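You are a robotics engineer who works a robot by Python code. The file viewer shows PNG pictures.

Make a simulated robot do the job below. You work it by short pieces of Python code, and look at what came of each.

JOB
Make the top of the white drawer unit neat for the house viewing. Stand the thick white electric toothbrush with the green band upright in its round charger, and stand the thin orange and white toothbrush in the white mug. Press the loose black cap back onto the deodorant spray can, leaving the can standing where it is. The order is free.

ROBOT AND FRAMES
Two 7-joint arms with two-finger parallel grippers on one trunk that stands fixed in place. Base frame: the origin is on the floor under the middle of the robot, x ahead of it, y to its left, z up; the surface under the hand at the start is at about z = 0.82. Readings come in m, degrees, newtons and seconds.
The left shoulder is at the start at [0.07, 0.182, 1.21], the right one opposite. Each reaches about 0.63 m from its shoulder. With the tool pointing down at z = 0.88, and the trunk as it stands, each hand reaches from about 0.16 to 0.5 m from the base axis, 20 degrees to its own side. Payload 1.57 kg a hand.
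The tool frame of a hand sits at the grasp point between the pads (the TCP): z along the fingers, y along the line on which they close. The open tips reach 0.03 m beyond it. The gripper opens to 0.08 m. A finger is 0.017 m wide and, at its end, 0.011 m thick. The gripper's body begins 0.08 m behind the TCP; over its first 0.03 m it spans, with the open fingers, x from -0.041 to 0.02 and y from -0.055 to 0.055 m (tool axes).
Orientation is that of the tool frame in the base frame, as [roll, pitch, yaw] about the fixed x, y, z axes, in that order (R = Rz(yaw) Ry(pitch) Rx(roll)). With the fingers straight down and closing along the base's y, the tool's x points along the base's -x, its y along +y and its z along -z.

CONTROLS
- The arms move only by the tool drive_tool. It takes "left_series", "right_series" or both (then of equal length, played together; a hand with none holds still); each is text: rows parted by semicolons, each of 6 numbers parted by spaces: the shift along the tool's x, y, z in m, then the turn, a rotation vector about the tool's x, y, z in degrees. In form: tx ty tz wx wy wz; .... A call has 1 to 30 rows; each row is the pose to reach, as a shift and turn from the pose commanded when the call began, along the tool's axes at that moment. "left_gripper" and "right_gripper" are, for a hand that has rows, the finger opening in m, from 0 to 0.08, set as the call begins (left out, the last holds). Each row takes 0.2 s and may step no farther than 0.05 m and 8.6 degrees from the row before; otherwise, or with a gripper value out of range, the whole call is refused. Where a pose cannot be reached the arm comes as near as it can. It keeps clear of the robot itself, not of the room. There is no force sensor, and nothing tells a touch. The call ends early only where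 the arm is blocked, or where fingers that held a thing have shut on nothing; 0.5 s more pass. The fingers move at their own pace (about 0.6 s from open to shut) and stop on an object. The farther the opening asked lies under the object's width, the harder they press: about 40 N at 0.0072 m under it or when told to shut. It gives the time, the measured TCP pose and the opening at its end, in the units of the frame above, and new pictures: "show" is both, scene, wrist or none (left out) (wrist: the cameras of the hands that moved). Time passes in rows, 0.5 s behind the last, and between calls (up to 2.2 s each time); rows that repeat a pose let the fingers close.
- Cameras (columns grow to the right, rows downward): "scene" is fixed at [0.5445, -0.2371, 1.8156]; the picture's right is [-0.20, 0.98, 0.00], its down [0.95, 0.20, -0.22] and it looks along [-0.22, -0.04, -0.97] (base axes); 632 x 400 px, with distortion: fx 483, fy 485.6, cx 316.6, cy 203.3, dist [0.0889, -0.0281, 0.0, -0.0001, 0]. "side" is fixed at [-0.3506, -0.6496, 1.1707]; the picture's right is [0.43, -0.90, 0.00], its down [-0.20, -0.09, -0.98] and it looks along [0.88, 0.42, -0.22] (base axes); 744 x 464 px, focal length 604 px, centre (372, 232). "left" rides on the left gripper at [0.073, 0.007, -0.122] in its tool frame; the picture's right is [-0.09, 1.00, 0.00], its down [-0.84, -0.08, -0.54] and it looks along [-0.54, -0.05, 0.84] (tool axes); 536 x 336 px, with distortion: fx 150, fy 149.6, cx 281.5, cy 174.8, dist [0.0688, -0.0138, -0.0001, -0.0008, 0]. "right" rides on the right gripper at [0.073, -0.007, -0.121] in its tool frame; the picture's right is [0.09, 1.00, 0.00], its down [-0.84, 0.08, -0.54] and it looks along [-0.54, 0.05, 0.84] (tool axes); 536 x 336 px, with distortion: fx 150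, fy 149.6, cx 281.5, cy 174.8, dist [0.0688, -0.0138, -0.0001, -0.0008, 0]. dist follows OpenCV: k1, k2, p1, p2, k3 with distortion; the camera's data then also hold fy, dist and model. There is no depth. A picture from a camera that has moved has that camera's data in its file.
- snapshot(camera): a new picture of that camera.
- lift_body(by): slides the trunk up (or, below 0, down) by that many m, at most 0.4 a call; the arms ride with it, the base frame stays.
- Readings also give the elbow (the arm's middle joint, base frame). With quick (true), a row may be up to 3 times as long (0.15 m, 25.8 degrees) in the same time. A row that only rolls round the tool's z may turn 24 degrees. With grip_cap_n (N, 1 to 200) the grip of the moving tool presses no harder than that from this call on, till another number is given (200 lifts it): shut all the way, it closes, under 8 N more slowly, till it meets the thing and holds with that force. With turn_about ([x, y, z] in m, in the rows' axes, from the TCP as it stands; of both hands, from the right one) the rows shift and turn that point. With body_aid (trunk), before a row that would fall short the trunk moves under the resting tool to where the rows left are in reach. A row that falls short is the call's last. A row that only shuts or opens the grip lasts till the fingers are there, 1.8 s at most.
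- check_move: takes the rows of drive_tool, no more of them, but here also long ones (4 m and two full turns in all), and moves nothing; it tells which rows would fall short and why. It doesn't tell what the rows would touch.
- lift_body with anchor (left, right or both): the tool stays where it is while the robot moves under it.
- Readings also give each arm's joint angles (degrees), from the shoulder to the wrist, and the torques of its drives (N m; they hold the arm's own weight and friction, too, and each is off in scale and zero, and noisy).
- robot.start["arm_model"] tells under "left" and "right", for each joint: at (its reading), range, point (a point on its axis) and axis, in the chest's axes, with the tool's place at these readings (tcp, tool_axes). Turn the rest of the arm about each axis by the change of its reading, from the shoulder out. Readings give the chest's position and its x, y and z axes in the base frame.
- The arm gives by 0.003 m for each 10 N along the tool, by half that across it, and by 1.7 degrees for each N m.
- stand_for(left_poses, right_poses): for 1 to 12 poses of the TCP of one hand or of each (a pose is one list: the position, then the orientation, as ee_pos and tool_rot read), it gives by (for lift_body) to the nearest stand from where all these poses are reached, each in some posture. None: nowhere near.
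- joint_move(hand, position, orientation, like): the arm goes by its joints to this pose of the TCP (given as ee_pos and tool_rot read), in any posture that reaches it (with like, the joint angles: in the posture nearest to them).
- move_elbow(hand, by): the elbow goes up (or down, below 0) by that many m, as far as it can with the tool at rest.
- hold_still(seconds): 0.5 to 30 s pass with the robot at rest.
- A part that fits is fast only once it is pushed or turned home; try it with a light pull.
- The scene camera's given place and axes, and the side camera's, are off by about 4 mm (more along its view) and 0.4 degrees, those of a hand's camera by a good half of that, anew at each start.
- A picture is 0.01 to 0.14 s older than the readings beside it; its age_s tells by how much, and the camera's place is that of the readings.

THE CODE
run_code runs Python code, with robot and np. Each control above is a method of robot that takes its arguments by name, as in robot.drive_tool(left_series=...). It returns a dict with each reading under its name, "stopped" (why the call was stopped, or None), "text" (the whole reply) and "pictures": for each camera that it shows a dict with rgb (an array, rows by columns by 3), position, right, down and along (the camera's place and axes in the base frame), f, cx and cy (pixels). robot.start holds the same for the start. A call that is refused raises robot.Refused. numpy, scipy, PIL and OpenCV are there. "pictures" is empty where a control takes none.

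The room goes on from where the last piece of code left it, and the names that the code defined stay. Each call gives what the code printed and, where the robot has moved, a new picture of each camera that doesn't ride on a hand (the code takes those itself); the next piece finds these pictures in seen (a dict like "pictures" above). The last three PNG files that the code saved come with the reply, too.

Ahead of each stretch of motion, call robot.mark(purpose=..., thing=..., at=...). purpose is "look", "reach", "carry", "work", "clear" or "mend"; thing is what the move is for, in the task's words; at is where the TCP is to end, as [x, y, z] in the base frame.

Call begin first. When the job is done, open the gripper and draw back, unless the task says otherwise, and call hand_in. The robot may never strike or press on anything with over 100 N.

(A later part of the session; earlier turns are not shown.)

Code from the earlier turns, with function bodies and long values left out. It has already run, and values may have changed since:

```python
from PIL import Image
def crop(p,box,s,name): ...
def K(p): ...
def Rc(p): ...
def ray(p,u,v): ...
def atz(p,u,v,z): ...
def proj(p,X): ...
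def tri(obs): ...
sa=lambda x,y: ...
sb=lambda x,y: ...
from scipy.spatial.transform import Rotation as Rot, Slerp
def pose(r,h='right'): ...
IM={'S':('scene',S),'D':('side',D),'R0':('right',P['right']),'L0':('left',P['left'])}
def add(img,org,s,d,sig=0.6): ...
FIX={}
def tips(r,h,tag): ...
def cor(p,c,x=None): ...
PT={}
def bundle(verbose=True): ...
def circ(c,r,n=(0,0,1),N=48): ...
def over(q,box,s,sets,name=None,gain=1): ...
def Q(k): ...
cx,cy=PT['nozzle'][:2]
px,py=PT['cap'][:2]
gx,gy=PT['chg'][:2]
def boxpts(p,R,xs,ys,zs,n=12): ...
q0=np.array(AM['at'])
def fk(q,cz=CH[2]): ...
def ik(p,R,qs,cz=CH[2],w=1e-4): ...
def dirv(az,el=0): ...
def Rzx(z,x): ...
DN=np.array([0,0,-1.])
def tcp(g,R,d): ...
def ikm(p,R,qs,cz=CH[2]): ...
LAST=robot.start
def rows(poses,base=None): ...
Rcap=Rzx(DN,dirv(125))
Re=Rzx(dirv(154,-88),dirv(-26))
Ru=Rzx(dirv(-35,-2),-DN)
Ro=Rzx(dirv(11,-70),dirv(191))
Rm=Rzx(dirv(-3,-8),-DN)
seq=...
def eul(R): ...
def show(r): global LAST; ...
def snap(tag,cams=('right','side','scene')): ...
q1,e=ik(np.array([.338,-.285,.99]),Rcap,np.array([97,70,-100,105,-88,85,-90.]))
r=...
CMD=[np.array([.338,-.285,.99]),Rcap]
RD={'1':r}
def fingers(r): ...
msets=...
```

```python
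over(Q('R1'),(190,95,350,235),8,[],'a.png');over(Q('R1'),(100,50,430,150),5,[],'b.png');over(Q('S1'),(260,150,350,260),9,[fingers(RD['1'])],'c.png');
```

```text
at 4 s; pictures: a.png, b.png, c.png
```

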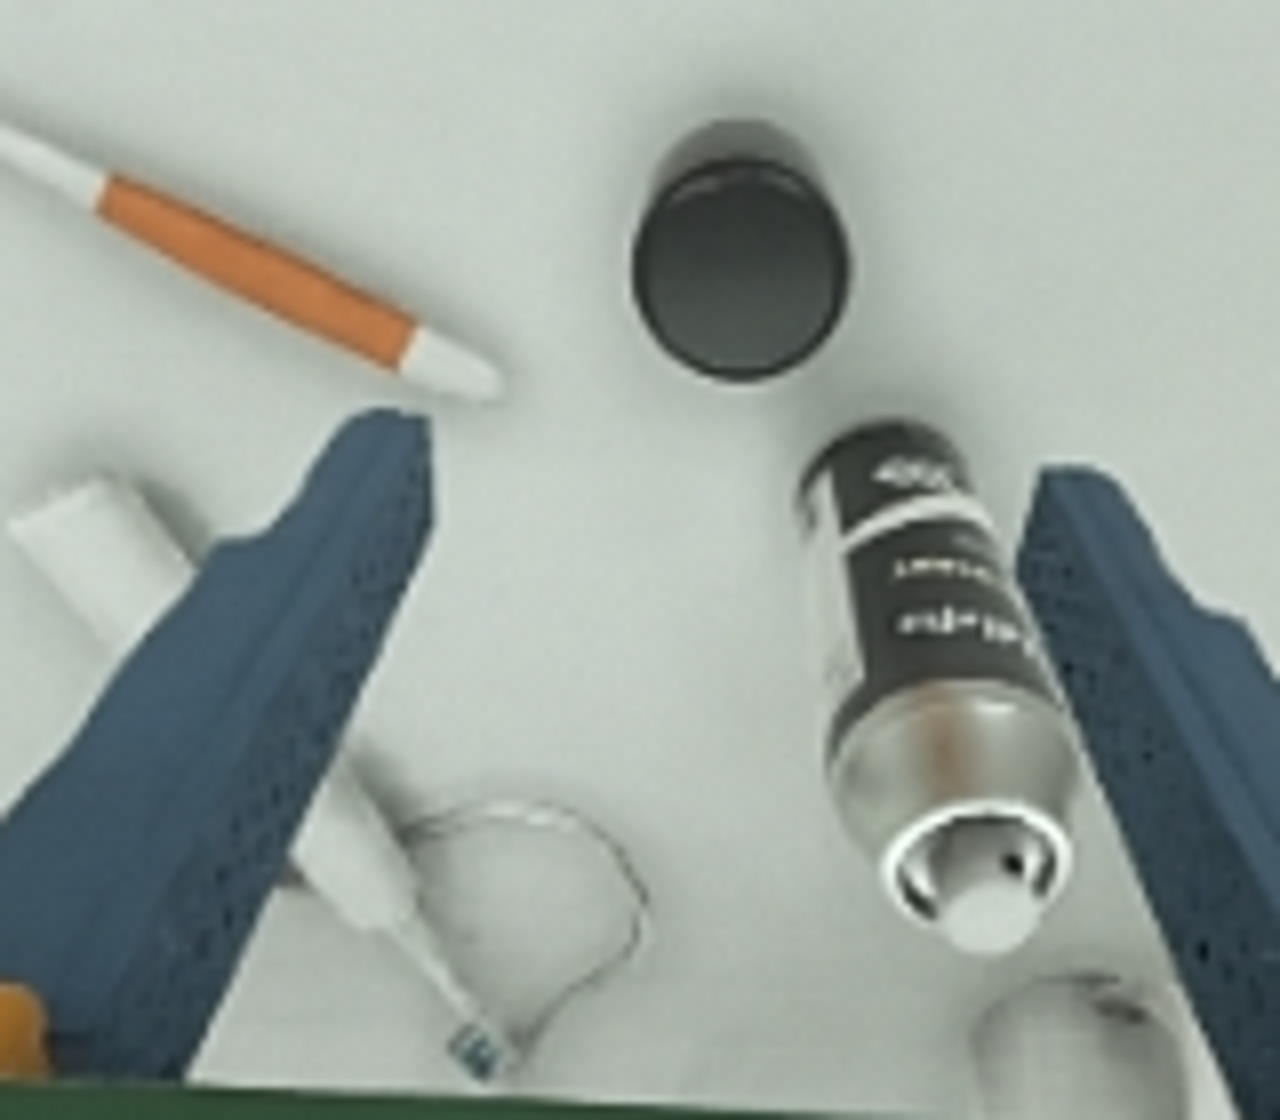

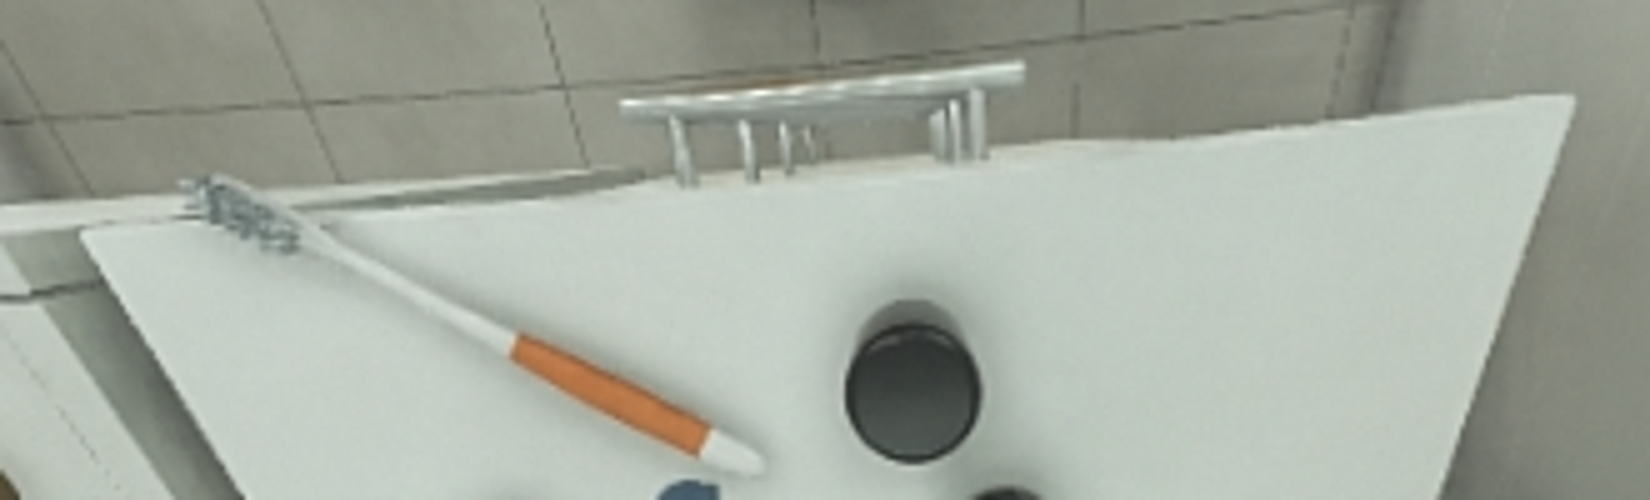

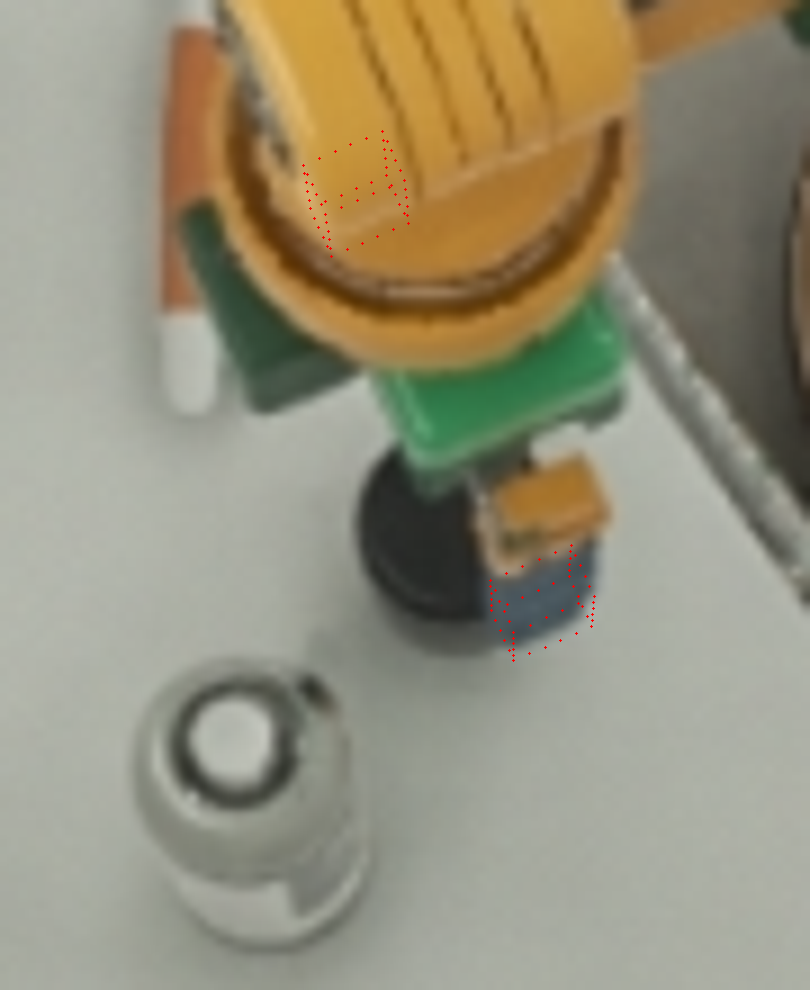

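```python
add('R1',(190,95),8,dict(nozzle=(988,916),cap=(741,274),oend=(408,348),oneck=(103,194),ehead=(478,1052)),0.6)
add('R1',(100,50),5,dict(c1=(80,231),c2=(1577,94)),0.9)
add('R1',(0,0),3,dict(tube=(56,520)),1.2)
tips(RD['1'],'right','r1')
add('D1',(280,150),5,{'r1-':(365,568)},0.6)
p,R=pose(RD['1']);FIX['f1+']=p+R@[0,.0405,.03];FIX['f1-']=p+R@[0,-.0405,.03]
add('R1',(190,95),8,{'f1-':(432,478),'f1+':(1028,525)},0.8)
bundle()
def path(way,vmax=0.03,wmax=7.5,base=None,ease=True,smooth=0):
    # way: list of (p,R); returns evenly timed poses with eased ends, corners rounded by smooth
    W=[tuple(base or CMD)]+[(np.array(p,float),R) for p,R in way]
    L=np.array([max(np.linalg.norm(b[0]-a[0])/vmax,np.degrees(Rot.from_matrix(a[1].T@b[1]).magnitude())/wmax,1e-6) for a,b in zip(W,W[1:])])
    s=np.concatenate([[0],np.cumsum(L)]);T=s[-1]
    sl=Slerp(s,Rot.from_matrix([w[1] for w in W]));Pp=np.array([w[0] for w in W])
    n=max(1,int(np.ceil(T+(1.6 if ease else 0))))
    v=np.array([min(1,.4*(i+1),.4*(n-i)) if ease else 1 for i in range(n)]);ts=np.cumsum(v)/v.sum()*T
    out=[]
    for t in ts:
        h=max(0,min(smooth,t,T-t));tt=np.clip(np.linspace(t-h,t+h,9),0,T)
        out.append((np.array([np.interp(tt,s,Pp[:,k]).mean() for k in range(3)]),sl(tt).mean().as_matrix()))
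    return out
def go(poses,grip=None,**kw):
    global CMD
    a=dict(right_series=rows(poses),**kw)
    if grip is not None:a['right_gripper']=grip
    r=robot.drive_tool(**a);CMD=[np.array(poses[-1][0],float),poses[-1][1]];show(r)
    p,R=pose(r);print('err mm',((p-CMD[0])*1000).round(1),'deg',np.degrees(Rot.from_matrix(R@CMD[1].T).as_rotvec()).round(2))
    if r['stopped']:print(r['text'])
    return r
def chk(poses): print(robot.check_move(right_series=rows(poses))['text'])
chk(seq[1:12])
```

```text
scene [ 1.9059 -2.927   3.9298] [-0.1943  0.3813  0.1622]
side [1.3504 0.2248 0.3662] [-0.3811 -0.0302  0.0711]
right [-1.0072 -1.4191  2.0777] [-0.0532  0.2303  0.0733]
left [0.372  2.6322 0.3874] [-0.0197  0.1698 -0.113 ]
c1 [ 0.1077 -0.4308  0.8197] [1.5 1.3 3. ]
c2 [ 0.4435 -0.0916  0.8172] [1.4 1.2 2.4]
c3 [ 0.4012 -0.727   0.8157] [1.5 1.8 2. ]
cap [ 0.339  -0.2831  0.86  ] [0.8 0.8 1.4]
chg [ 0.3216 -0.5703  0.8554] [1.1 1.1 1.4]
ebut [ 0.342  -0.495   0.8474] [1.2 1.  1.5]
ehead [ 0.4453 -0.5398  0.8438] [1.2 1.2 1.5]
eled [ 0.3246 -0.4861  0.8465] [1.2 1.  1.5]
h1 [ 0.194  -0.3018  0.7125] [1.6 1.5 4.7]
mug [ 0.6172 -0.4239  0.9136] [1.6 1.3 1.7]
nozzle [ 0.4146 -0.3116  0.9715] [0.9 0.7 1.1]
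oend [ 0.2957 -0.3555  0.8267] [0.8 0.8 1.3]
oneck [ 0.2273 -0.3692  0.8262] [0.8 0.8 1.2]
pl1 [ 0.4913 -0.6375  1.0043] [1.6 1.6 1.7]
pl2 [ 0.5741 -0.5507  1.0048] [1.6 1.6 1.8]
tube [ 0.0921 -0.5597  0.9171] [1.3 1.1 1.1]
rms 0.5643644801633678 [('R1', 'f1+', array([-1.5, -0.8]))]
right hand would fall short: row 6, 10, 11 (row 6: joint 7 at its end (1 is at the shoulder); short by 0.028 m and 8.0 degrees; the last pose is in reach with the trunk moved by -0.15 m; with body_aid the robot looks for a place from which the rows are in reach)
at 4 s; pictures: scene, side
```

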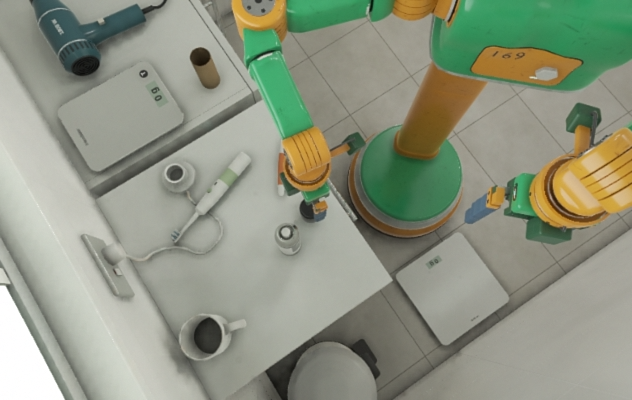

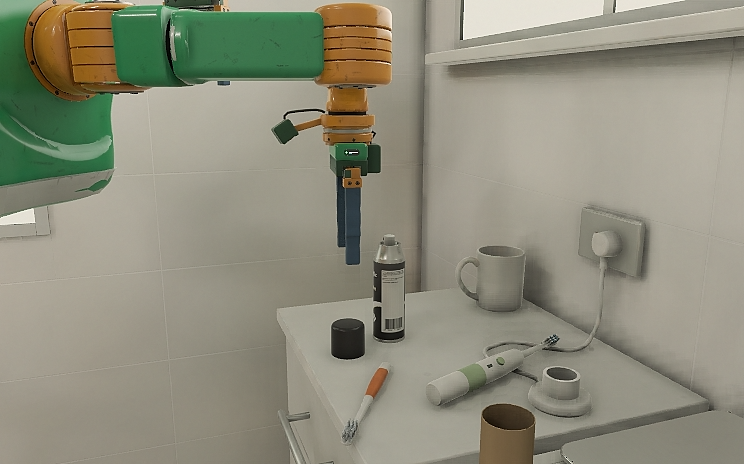

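```python
robot.mark(purpose='reach',thing='loose black cap',at=[.339,-.2832,.861])
r=go(path([([.339,-.2832,.861],Rcap)]),0.07);RD['2']=r;snap('2')
cx,cy=PT['nozzle'][:2];px,py=PT['cap'][:2];gx,gy=PT['chg'][:2]
msets=[circ([cx,cy,.818],.0225),circ([cx,cy,.935],.0225),circ([cx,cy,.9715],.008),circ([px,py,.818],.0228),circ([px,py,.858],.0228),circ([gx,gy,.8555],.0165)]
over(Q('R2'),(0,0,536,336),3,[fingers(r)]+msets,'a.png');over(Q('D2'),(300,220,420,370),7,[fingers(r)],'b.png');over(Q('R2'),(220,130,350,230),9,[circ([px,py,.818],.0228),circ([px,py,.858],.0228)],'c.png');
```

```text
{'stopped': None, 'time': 5.5, 'right_ee_pos': [0.3379, -0.2827, 0.8594], 'right_tool_rot': [-180.0, -0.3, 125.2], 'right_grip_width': 0.0701, 'right_joint angles': [74.5, 63.2, -106.1, 95.6, -101.0, 61.1, -89.0], 'right_joint torques': [5.36, 1.1, 2.73, 0.4, -0.09, 0.05, -0.04], 'right_elbow': [0.1798, -0.3685, 1.1709], "right joints allow a turn about the tool's z of": [260.0, -80.0], 'chest position': [0.0036, -0.0016, 1.2103]}
err mm [-1.1  0.5 -1.6] deg [0.25 0.17 0.2 ]
at 5 s; pictures: scene, side, a.png, b.png, c.png
```

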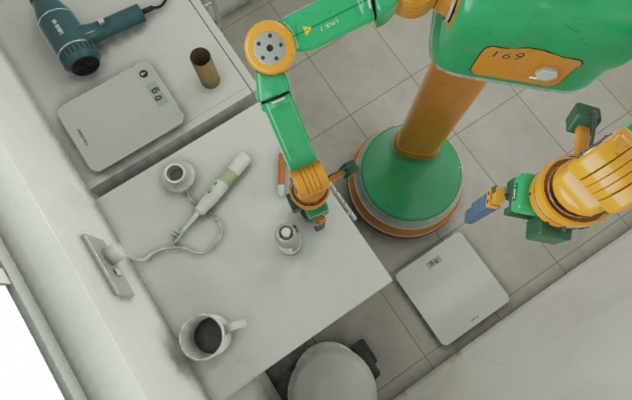

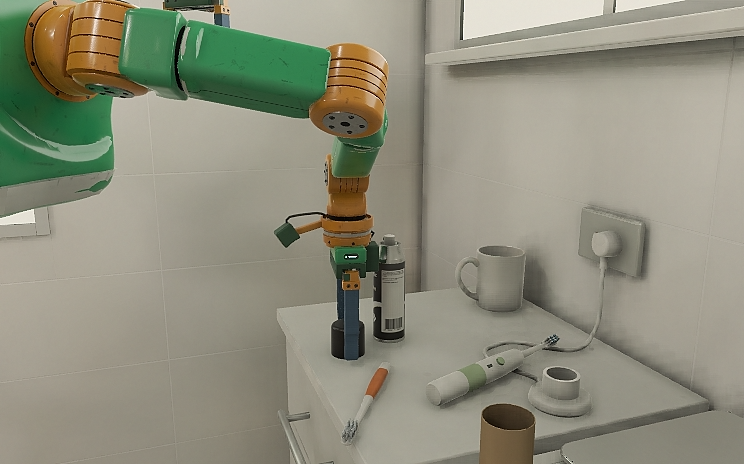

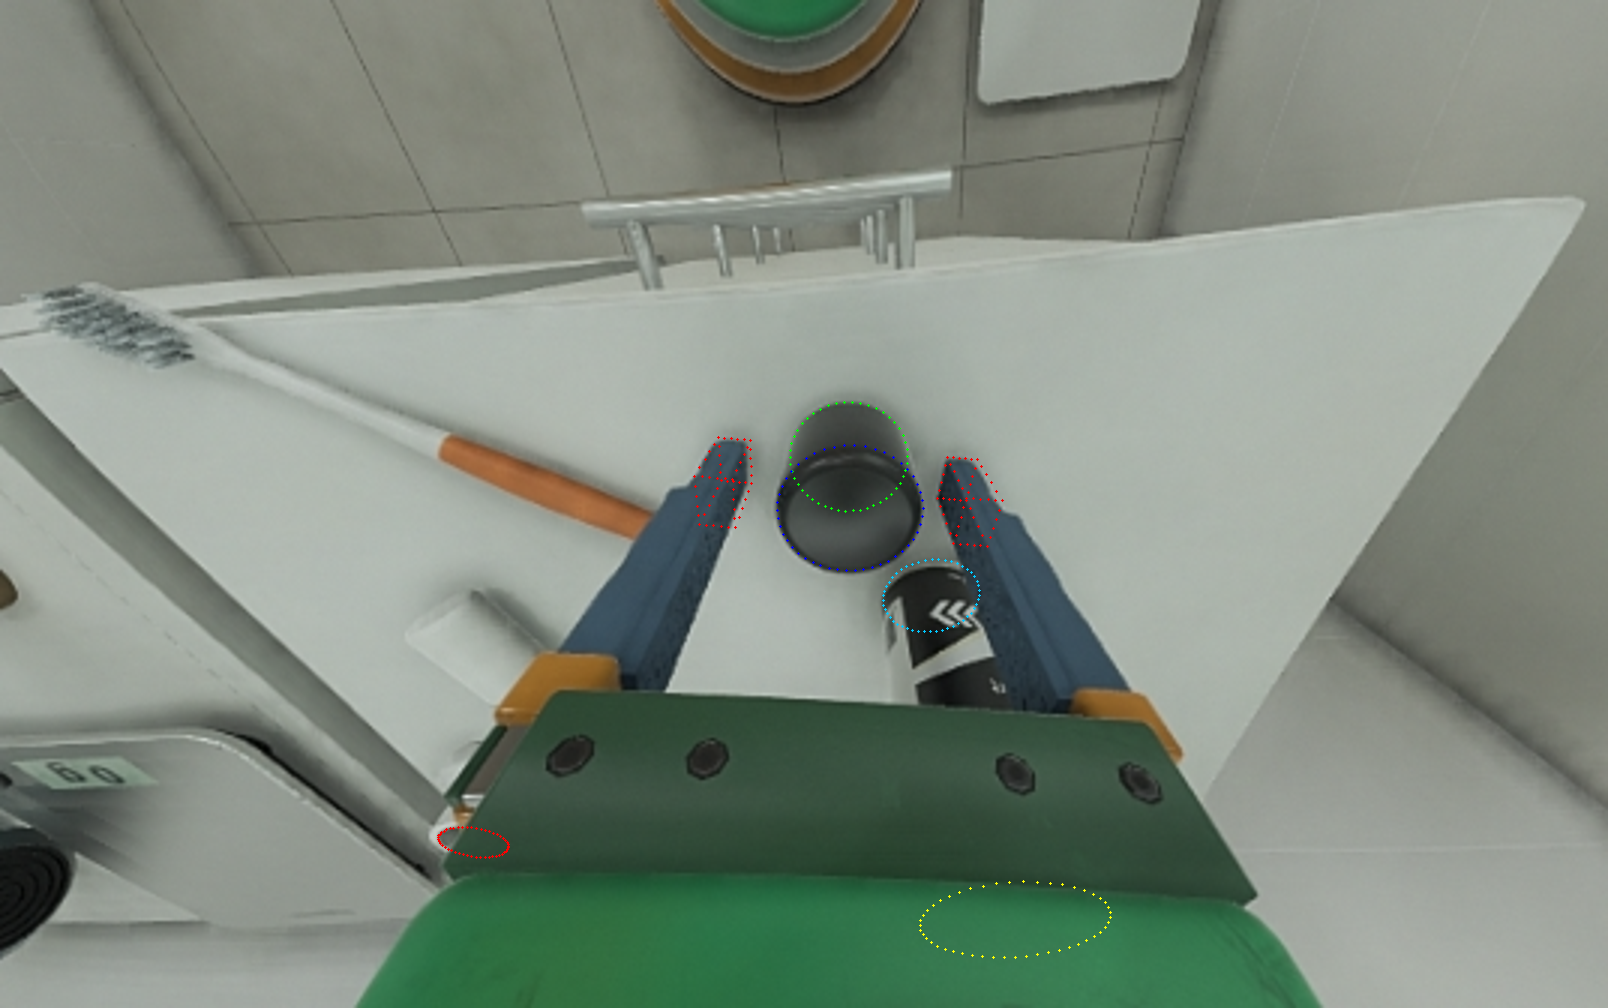

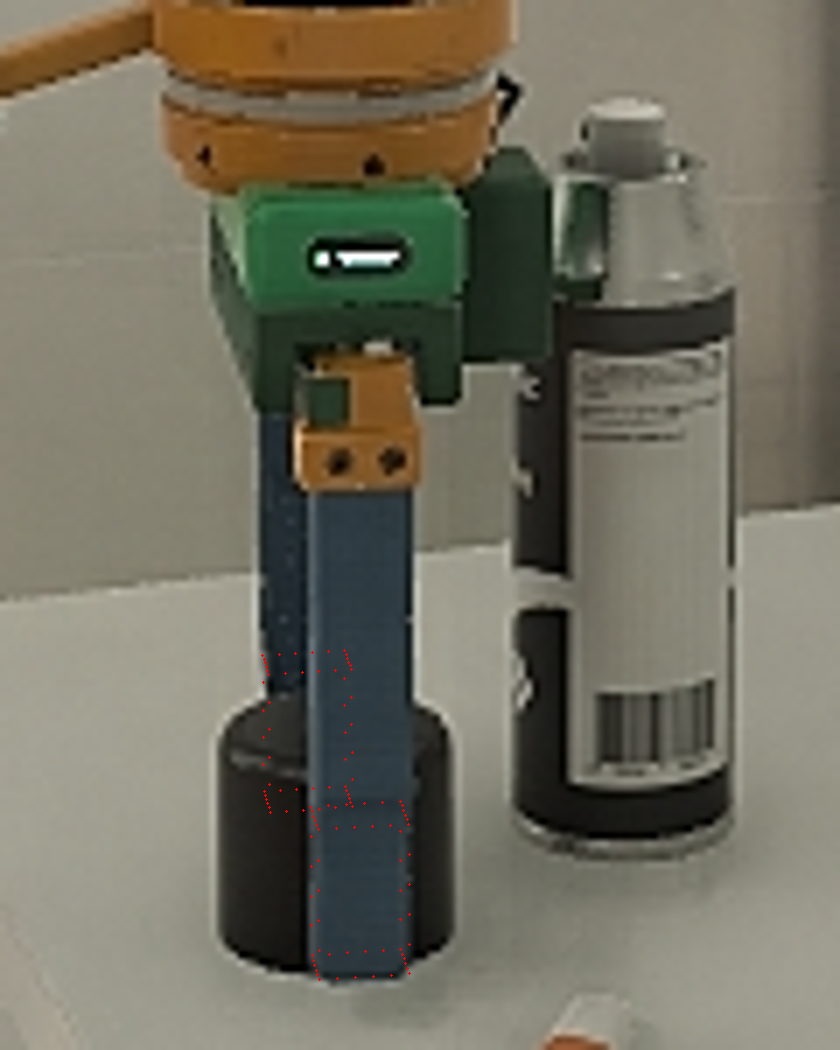

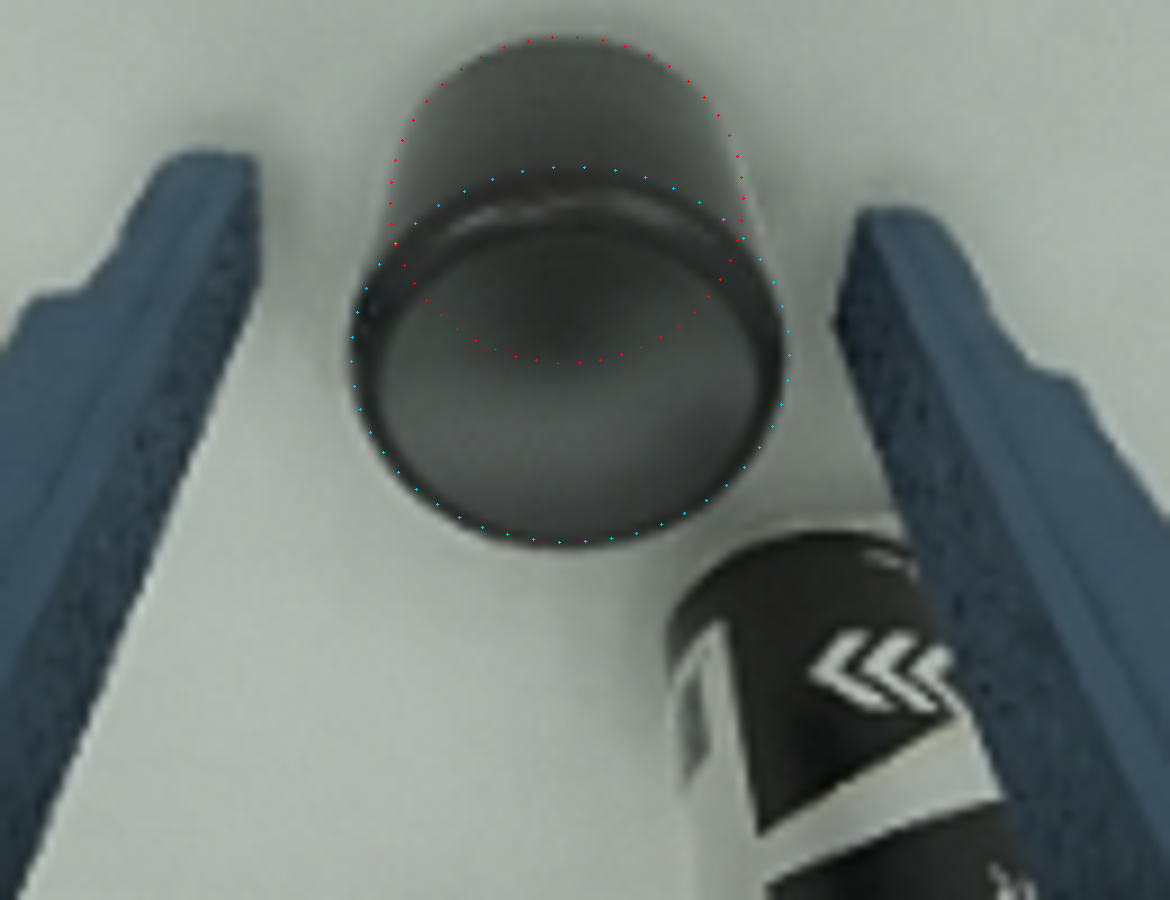

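```python
r=go([tuple(CMD)],0.0,grip_cap_n=40)
assert 0.038<r['right_grip_width']<0.05
robot.mark(purpose='carry',thing='loose black cap',at=[.4146,-.3116,.99])
ps=path([([.339,-.2832,1.035],Rcap),([.40,-.306,1.037],Rcap),([.4146,-.3116,1.024],Rcap)],vmax=.025,smooth=1.0)
print(np.array([p for p,R in ps]))
r=go(ps);RD['3']=r;snap('3')
p,R=pose(r)
cs=[circ(p+R@[0,0,.0414],.0228,R[:,2]),circ(p+R@[0,0,.0014],.0228,R[:,2]),circ([cx,cy,.818],.0225),circ([cx,cy,.935],.0225)]
over(Q('R3'),(220,90,350,230),8,cs,'a.png');over(Q('D3'),(340,170,440,350),7,cs,'b.png');
```

```text
{'stopped': None, 'time': 6.5, 'right_ee_pos': [0.3375, -0.2832, 0.8597], 'right_tool_rot': [-179.9, -0.2, 125.2], 'right_grip_width': 0.046, 'right_joint angles': [74.5, 63.3, -106.1, 95.6, -101.1, 61.2, -89.0], 'right_joint torques': [4.5, 1.08, 2.35, 0.35, -0.1, 0.14, -0.02], 'right_elbow': [0.1798, -0.3685, 1.1709], "right joints allow a turn about the tool's z of": [260.0, -80.0], 'chest position': [0.0033, -0.0014, 1.2103]}
err mm [-1.5  0.  -1.3] deg [0.11 0.2  0.2 ]
[[ 0.339  -0.2832  0.871 ]
 [ 0.339  -0.2832  0.8909]
 [ 0.339  -0.2832  0.9159]
 [ 0.339  -0.2832  0.9408]
 [ 0.339  -0.2832  0.9658]
 [ 0.339  -0.2832  0.9907]
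 [ 0.3396 -0.2834  1.0151]
 [ 0.3484 -0.2867  1.0309]
 [ 0.3676 -0.2939  1.0359]
 [ 0.3903 -0.3024  1.0347]
 [ 0.4074 -0.3089  1.0304]
 [ 0.4146 -0.3116  1.024 ]]
{'stopped': None, 'time': 9.3, 'right_ee_pos': [0.4133, -0.3112, 1.0235], 'right_tool_rot': [-179.9, -0.2, 125.2], 'right_grip_width': 0.046, 'right_joint angles': [96.6, 55.2, -94.0, 72.8, -86.9, 92.5, -107.6], 'right_joint torques': [5.97, -1.03, 3.03, -0.39, -0.09, -0.01, -0.08], 'right_elbow': [0.2135, -0.3494, 1.2283], "right joints allow a turn about the tool's z of": [280.0, -60.0], 'chest position': [0.0034, -0.002, 1.2105]}
err mm [-1.3  0.4 -0.5] deg [0.11 0.2  0.2 ]
at 9 s; pictures: scene, side, a.png, b.png
```

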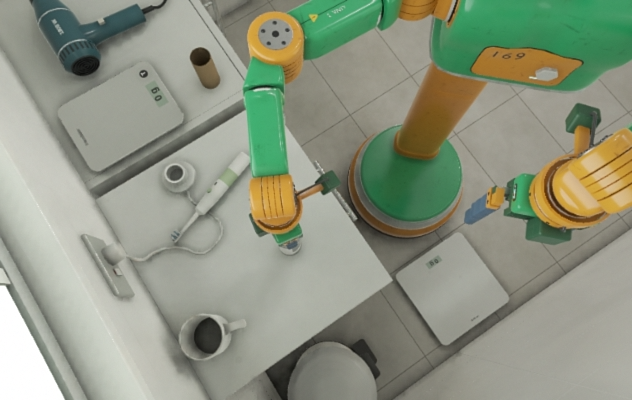

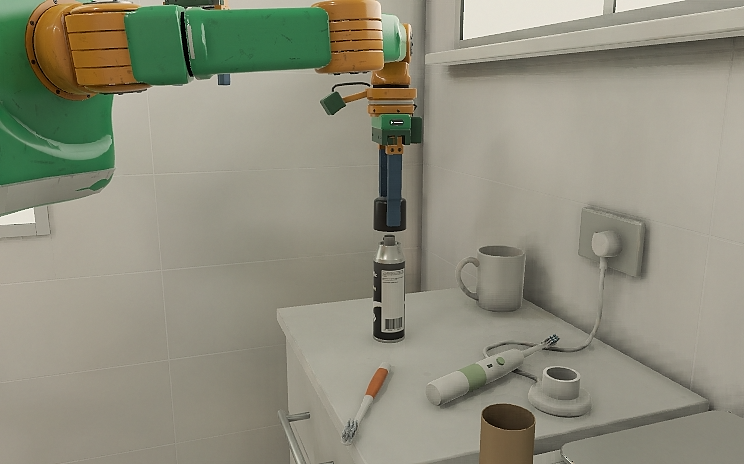

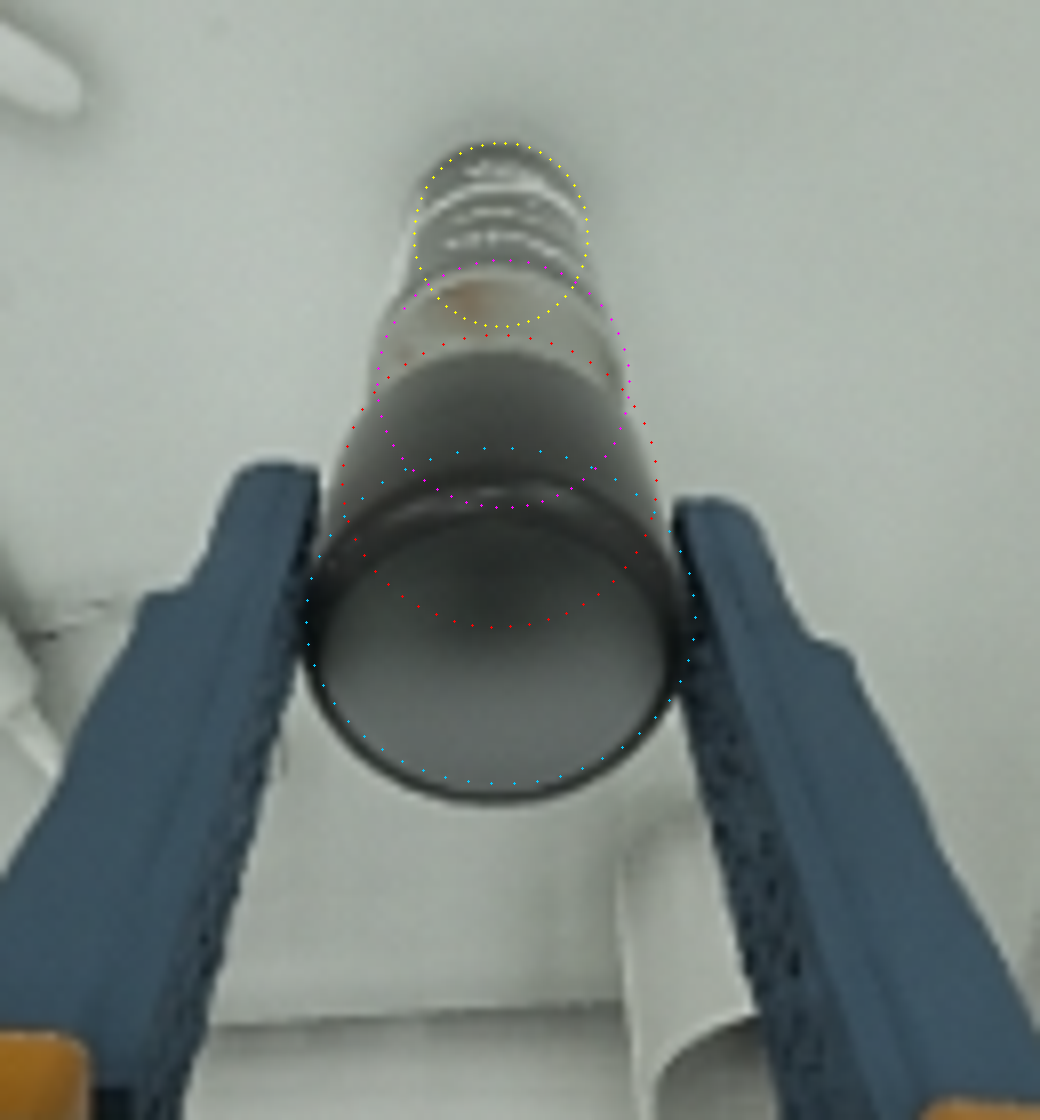

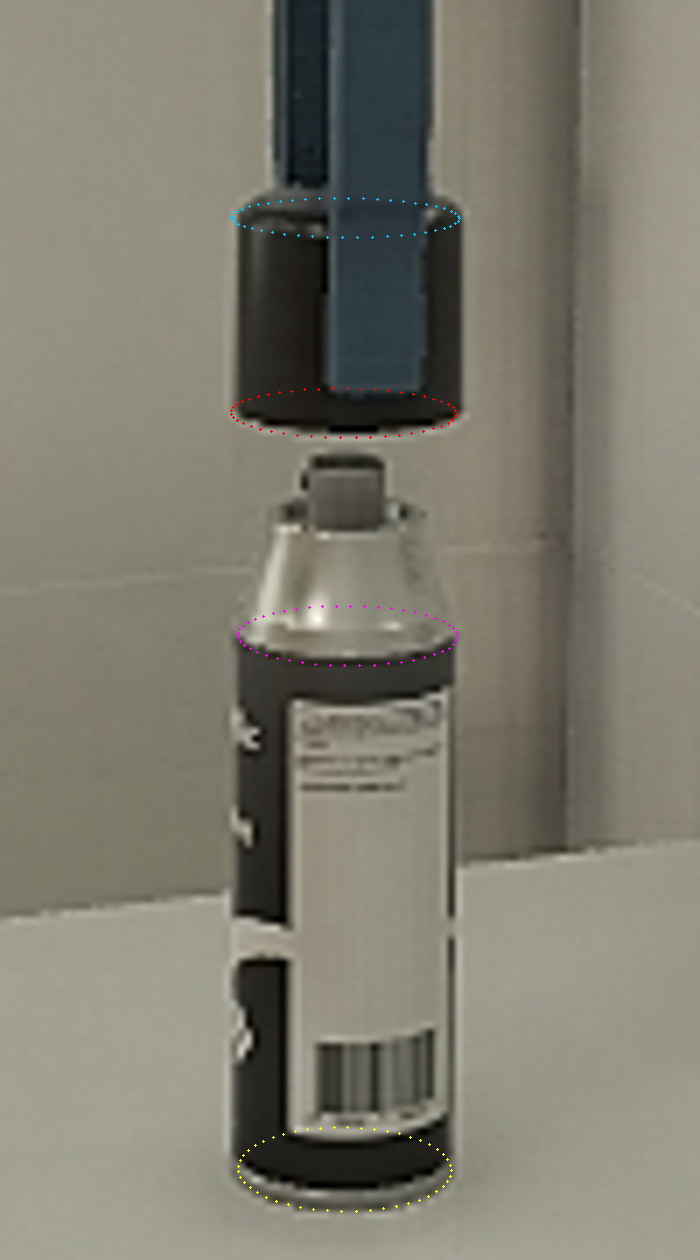

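```python
CX=np.array([.4148,-.3111])
robot.mark(purpose='carry',thing='loose black cap',at=[.4148,-.3111,.977])
r=go([(np.array([*CX,z]),Rcap) for z in (1.018,1.008,.998,.990,.984,.980,.977)]);RD['4']=r;snap('4',('side','right'))
over(Q('R4'),(220,90,350,230),6,[],'a.png');over(Q('D4'),(340,190,440,350),7,cs[2:],'b.png');
```

```text
{'stopped': None, 'time': 11.1, 'right_ee_pos': [0.4156, -0.3103, 0.9838], 'right_tool_rot': [-180.0, 0.1, 125.3], 'right_grip_width': 0.046, 'right_joint angles': [90.0, 54.5, -95.1, 71.6, -88.5, 85.2, -108.1], 'right_joint torques': [1.0, -0.22, 0.56, 0.49, 0.45, 0.02, -0.09], 'right_elbow': [0.2144, -0.3473, 1.2095], "right joints allow a turn about the tool's z of": [280.0, -60.0], 'chest position': [0.0012, -0.0012, 1.2115]}
err mm [0.8 0.8 6.8] deg [-0.08 -0.06  0.3 ]
at 11 s; pictures: scene, side, a.png, b.png
```

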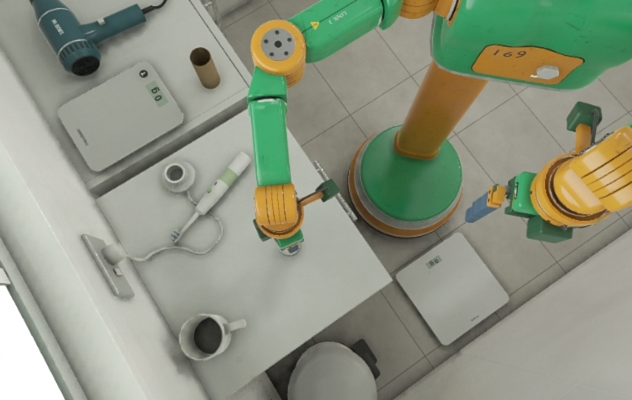

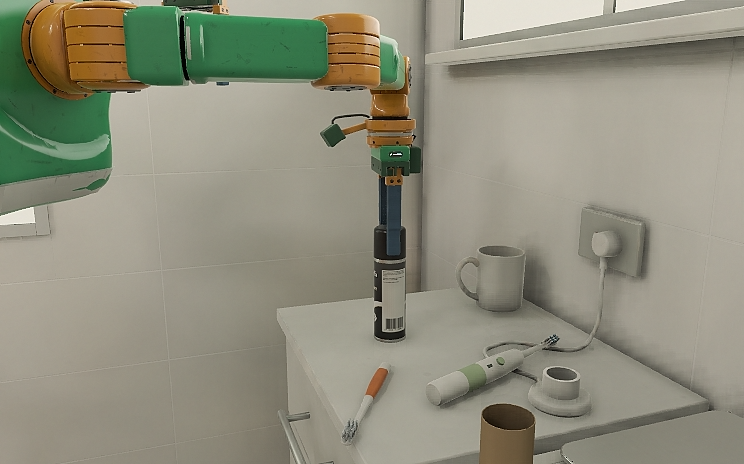

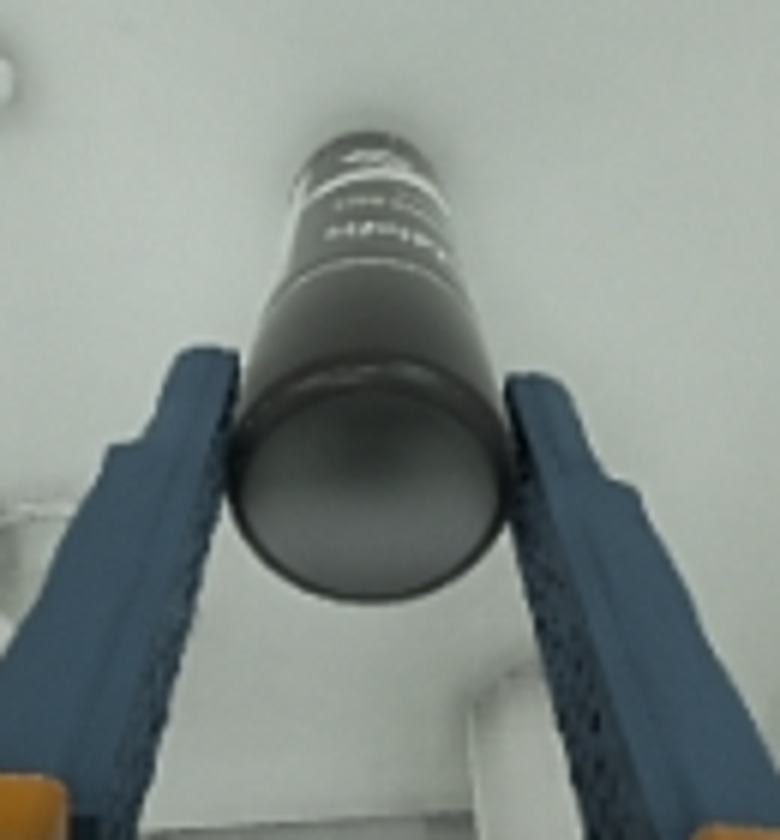

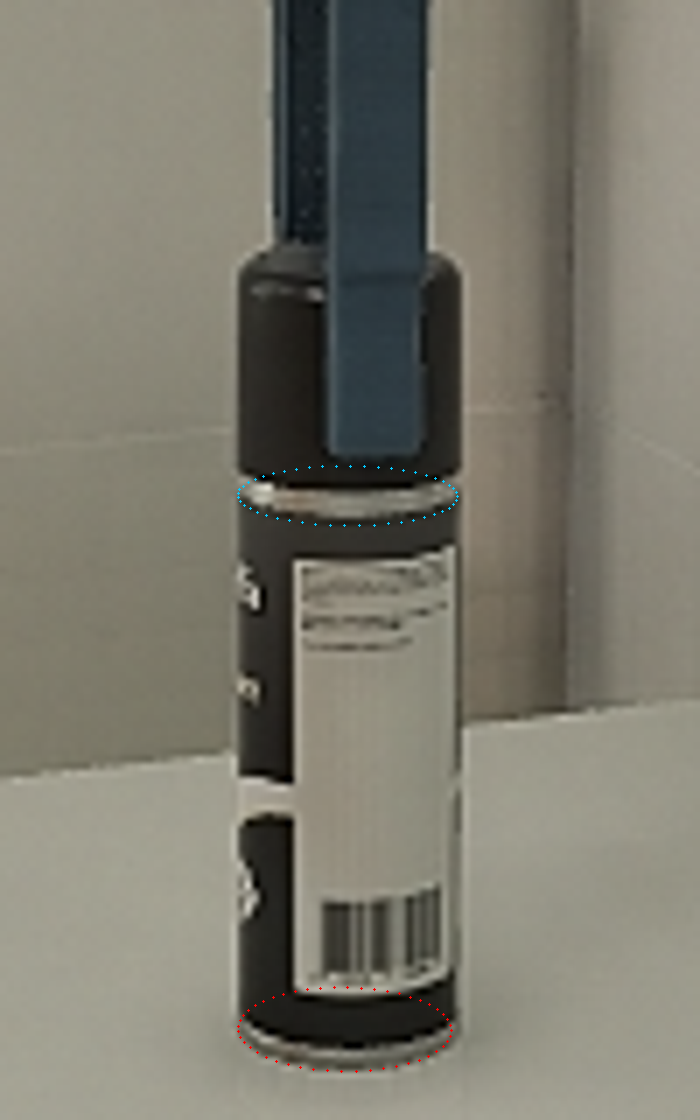

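```python
robot.mark(purpose='work',thing='loose black cap',at=[.4148,-.3111,.981])
r=go([(np.array([CX[0]-d,CX[1],z]),Rcap) for d,z in ((.0006,.9745),(.0012,.972),(.0018,.970))]);RD['5']=r;snap('5',('side','right'))
Image.fromarray(np.hstack([over(Q('D'+k),(365,215,415,350),8,[]) for k in '345'])).save('b.png')
```

```text
{'stopped': None, 'time': 12.0, 'right_ee_pos': [0.4127, -0.3099, 0.9818], 'right_tool_rot': [179.8, 0.7, 125.1], 'right_grip_width': 0.046, 'right_joint angles': [89.8, 54.7, -95.1, 72.0, -89.0, 84.6, -107.8], 'right_joint torques': [-4.75, -0.68, -3.05, 1.44, 1.2, 0.49, -0.04], 'right_elbow': [0.2141, -0.346, 1.2054], "right joints allow a turn about the tool's z of": [280.0, -60.0], 'chest position': [-0.001, 0.0003, 1.2109]}
err mm [-0.3  1.2 11.8] deg [-0.46 -0.57  0.1 ]
at 12 s; pictures: scene, side, b.png
```

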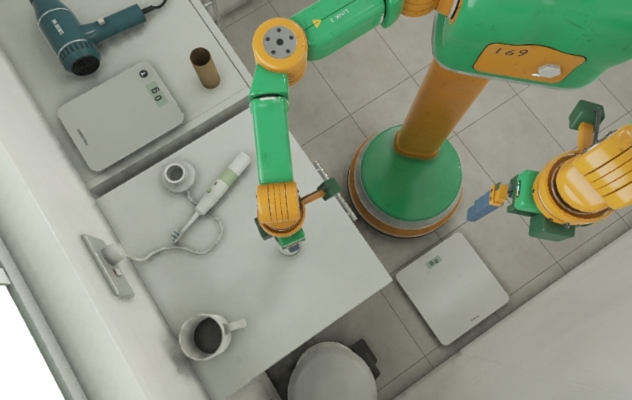

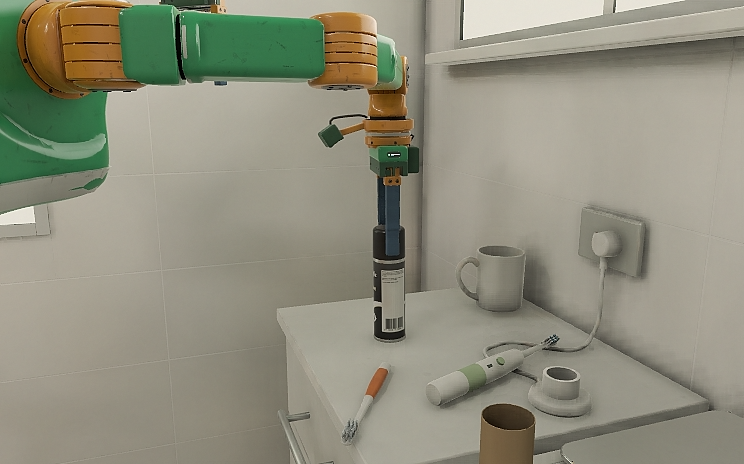

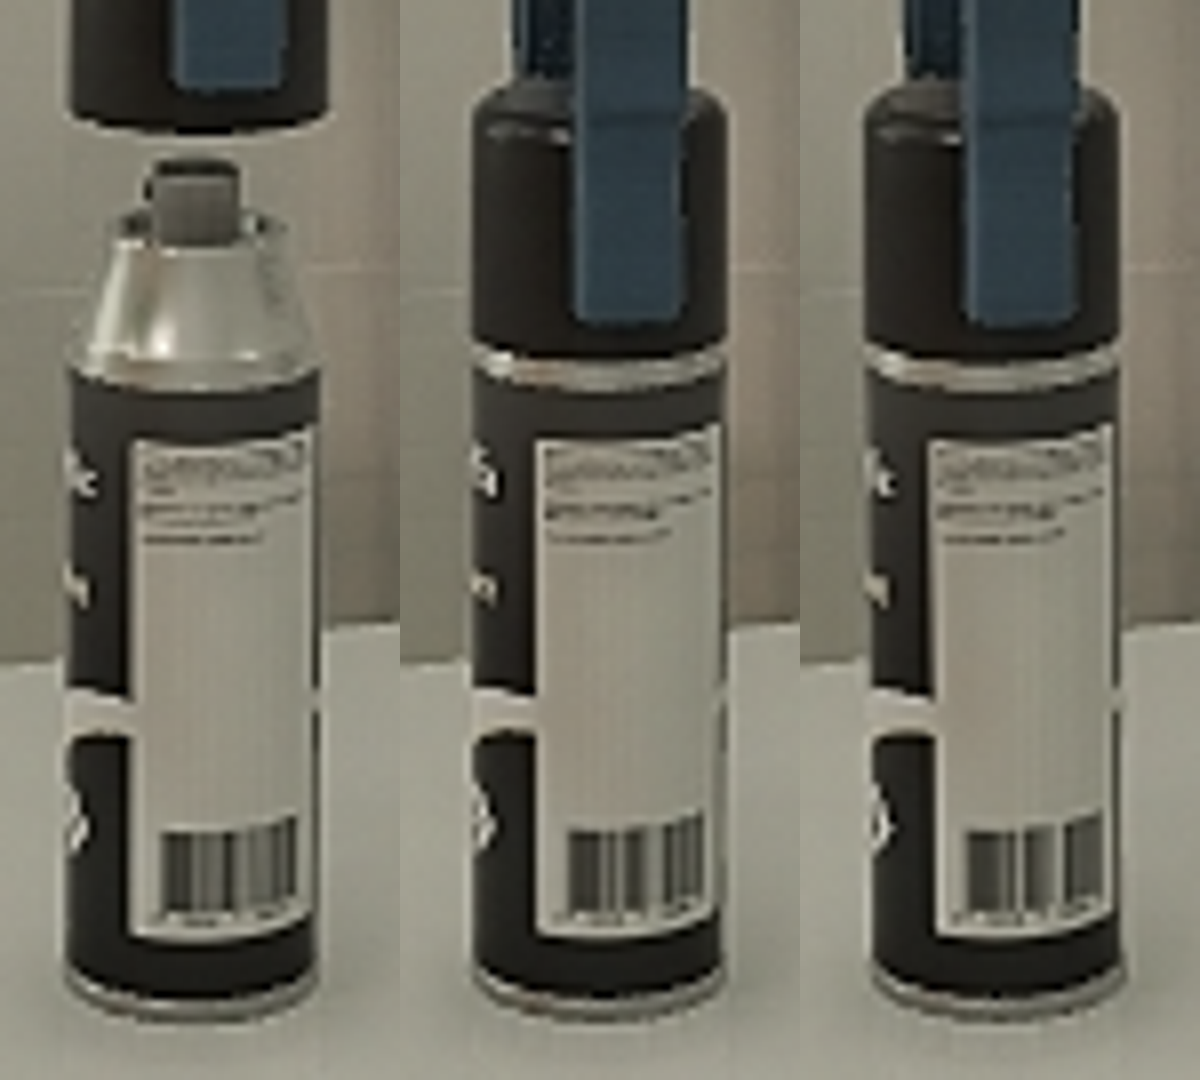

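```python
robot.mark(purpose='work',thing='loose black cap',at=[.4148,-.3111,.989])
r=go([(np.array([CX[0]-d,CX[1],z]),Rcap) for d,z in ((.0006,.977),(0,.984),(0,.989))]);RD['6']=r;snap('6',('side','right'))
Image.fromarray(np.hstack([over(Q('D'+k),(365,215,415,350),8,[]) for k in '356'])).save('b.png')
```

```text
{'stopped': None, 'time': 13.0, 'right_ee_pos': [0.4147, -0.3101, 0.988], 'right_tool_rot': [-179.8, -0.2, 125.3], 'right_grip_width': 0.046, 'right_joint angles': [91.1, 55.0, -94.5, 72.6, -88.4, 86.8, -107.7], 'right_joint torques': [6.26, -0.57, 3.21, -0.33, 0.04, 0.02, -0.07], 'right_elbow': [0.21, -0.3498, 1.2137], "right joints allow a turn about the tool's z of": [280.0, -60.0], 'chest position': [0.0039, -0.0017, 1.2104]}
err mm [-0.1  1.  -1. ] deg [0.05 0.28 0.3 ]
at 13 s; pictures: scene, side, b.png
```

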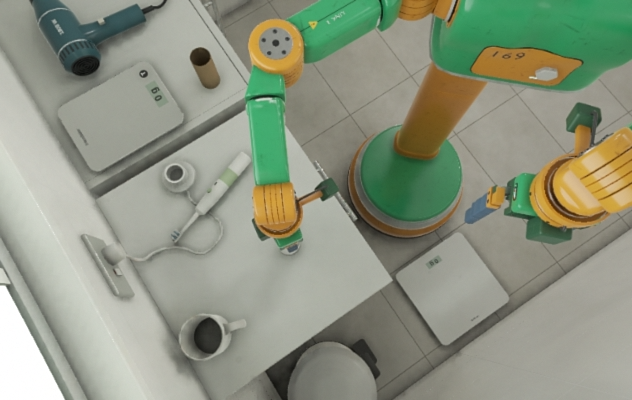

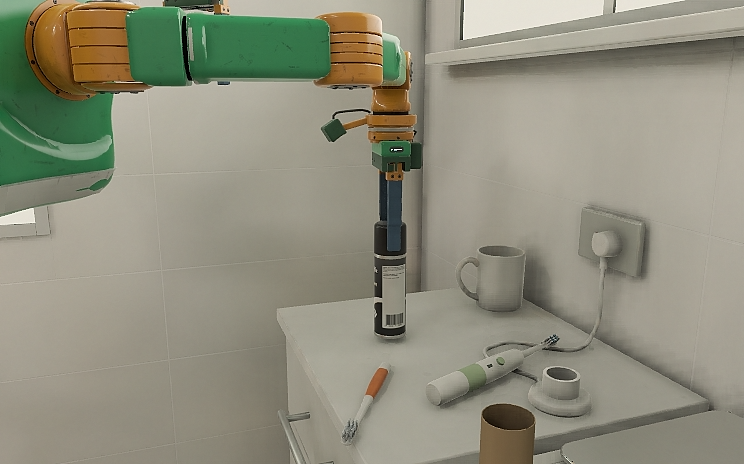

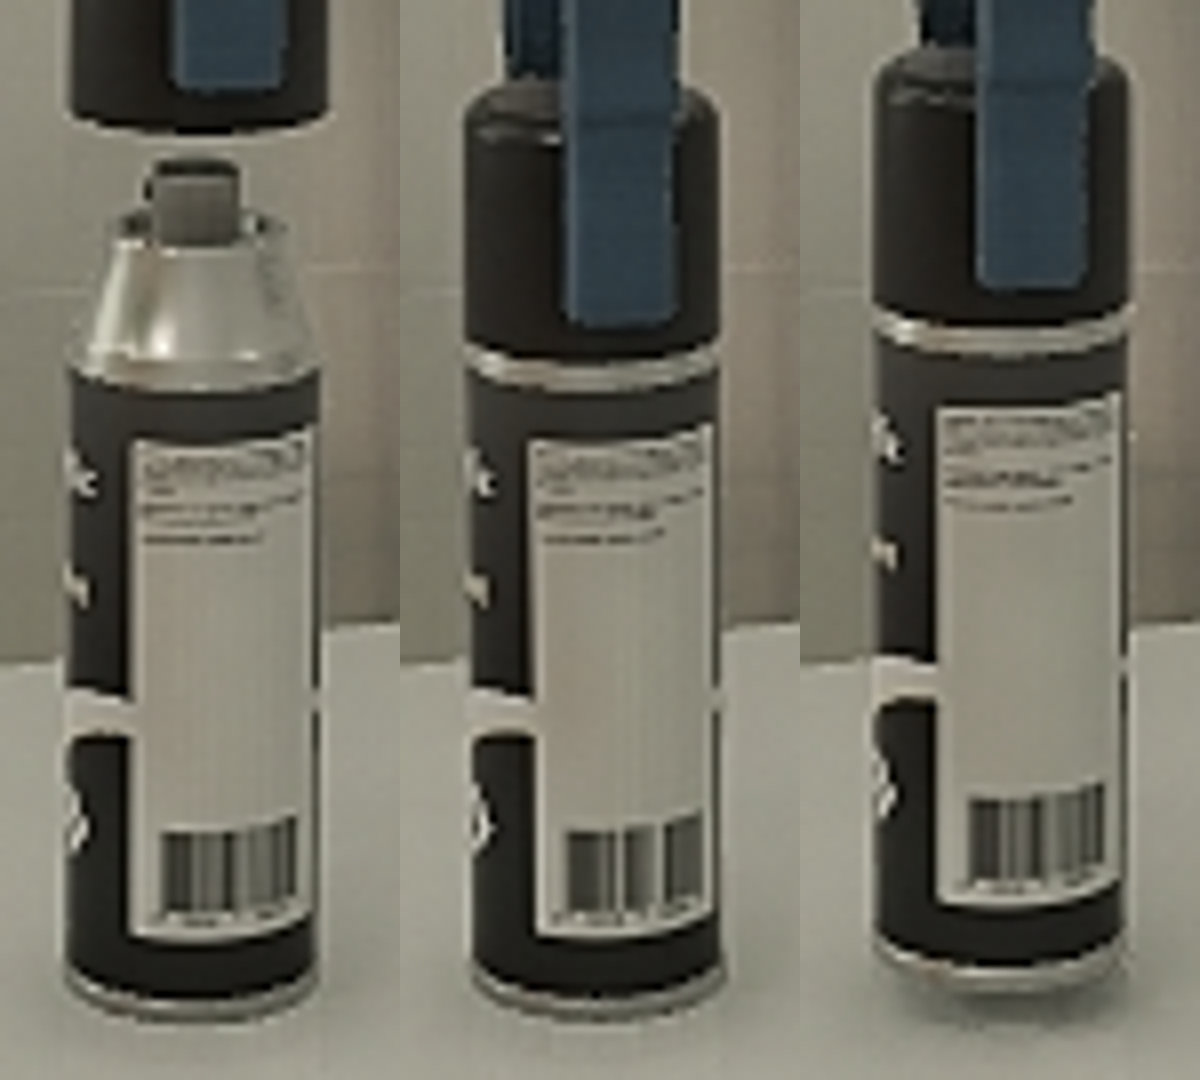

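```python
robot.mark(purpose='work',thing='loose black cap',at=[.4145,-.3115,.981])
r=go([(np.array([.4145,-.3115,z]),Rcap) for z in (.984,.981)])
over(Q('R2'),(0,85,230,200),6,[],'a.png');over(Q('R3'),(60,0,250,130),7,[],'b.png');over(Q('D3'),(335,355,400,450),11,[],'c.png');
```

```text
{'stopped': None, 'time': 13.7, 'right_ee_pos': [0.4152, -0.3104, 0.9825], 'right_tool_rot': [-179.9, -0.1, 125.3], 'right_grip_width': 0.046, 'right_joint angles': [90.1, 55.0, -94.7, 72.6, -88.7, 85.6, -107.7], 'right_joint torques': [5.46, -0.91, 2.74, -0.13, 0.17, 0.06, -0.08], 'right_elbow': [0.2126, -0.3493, 1.2109], "right joints allow a turn about the tool's z of": [280.0, -60.0], 'chest position': [0.0038, -0.0019, 1.2106]}
err mm [0.7 1.1 1.5] deg [0.02 0.14 0.3 ]
at 14 s; pictures: scene, side, a.png, b.png, c.png
```

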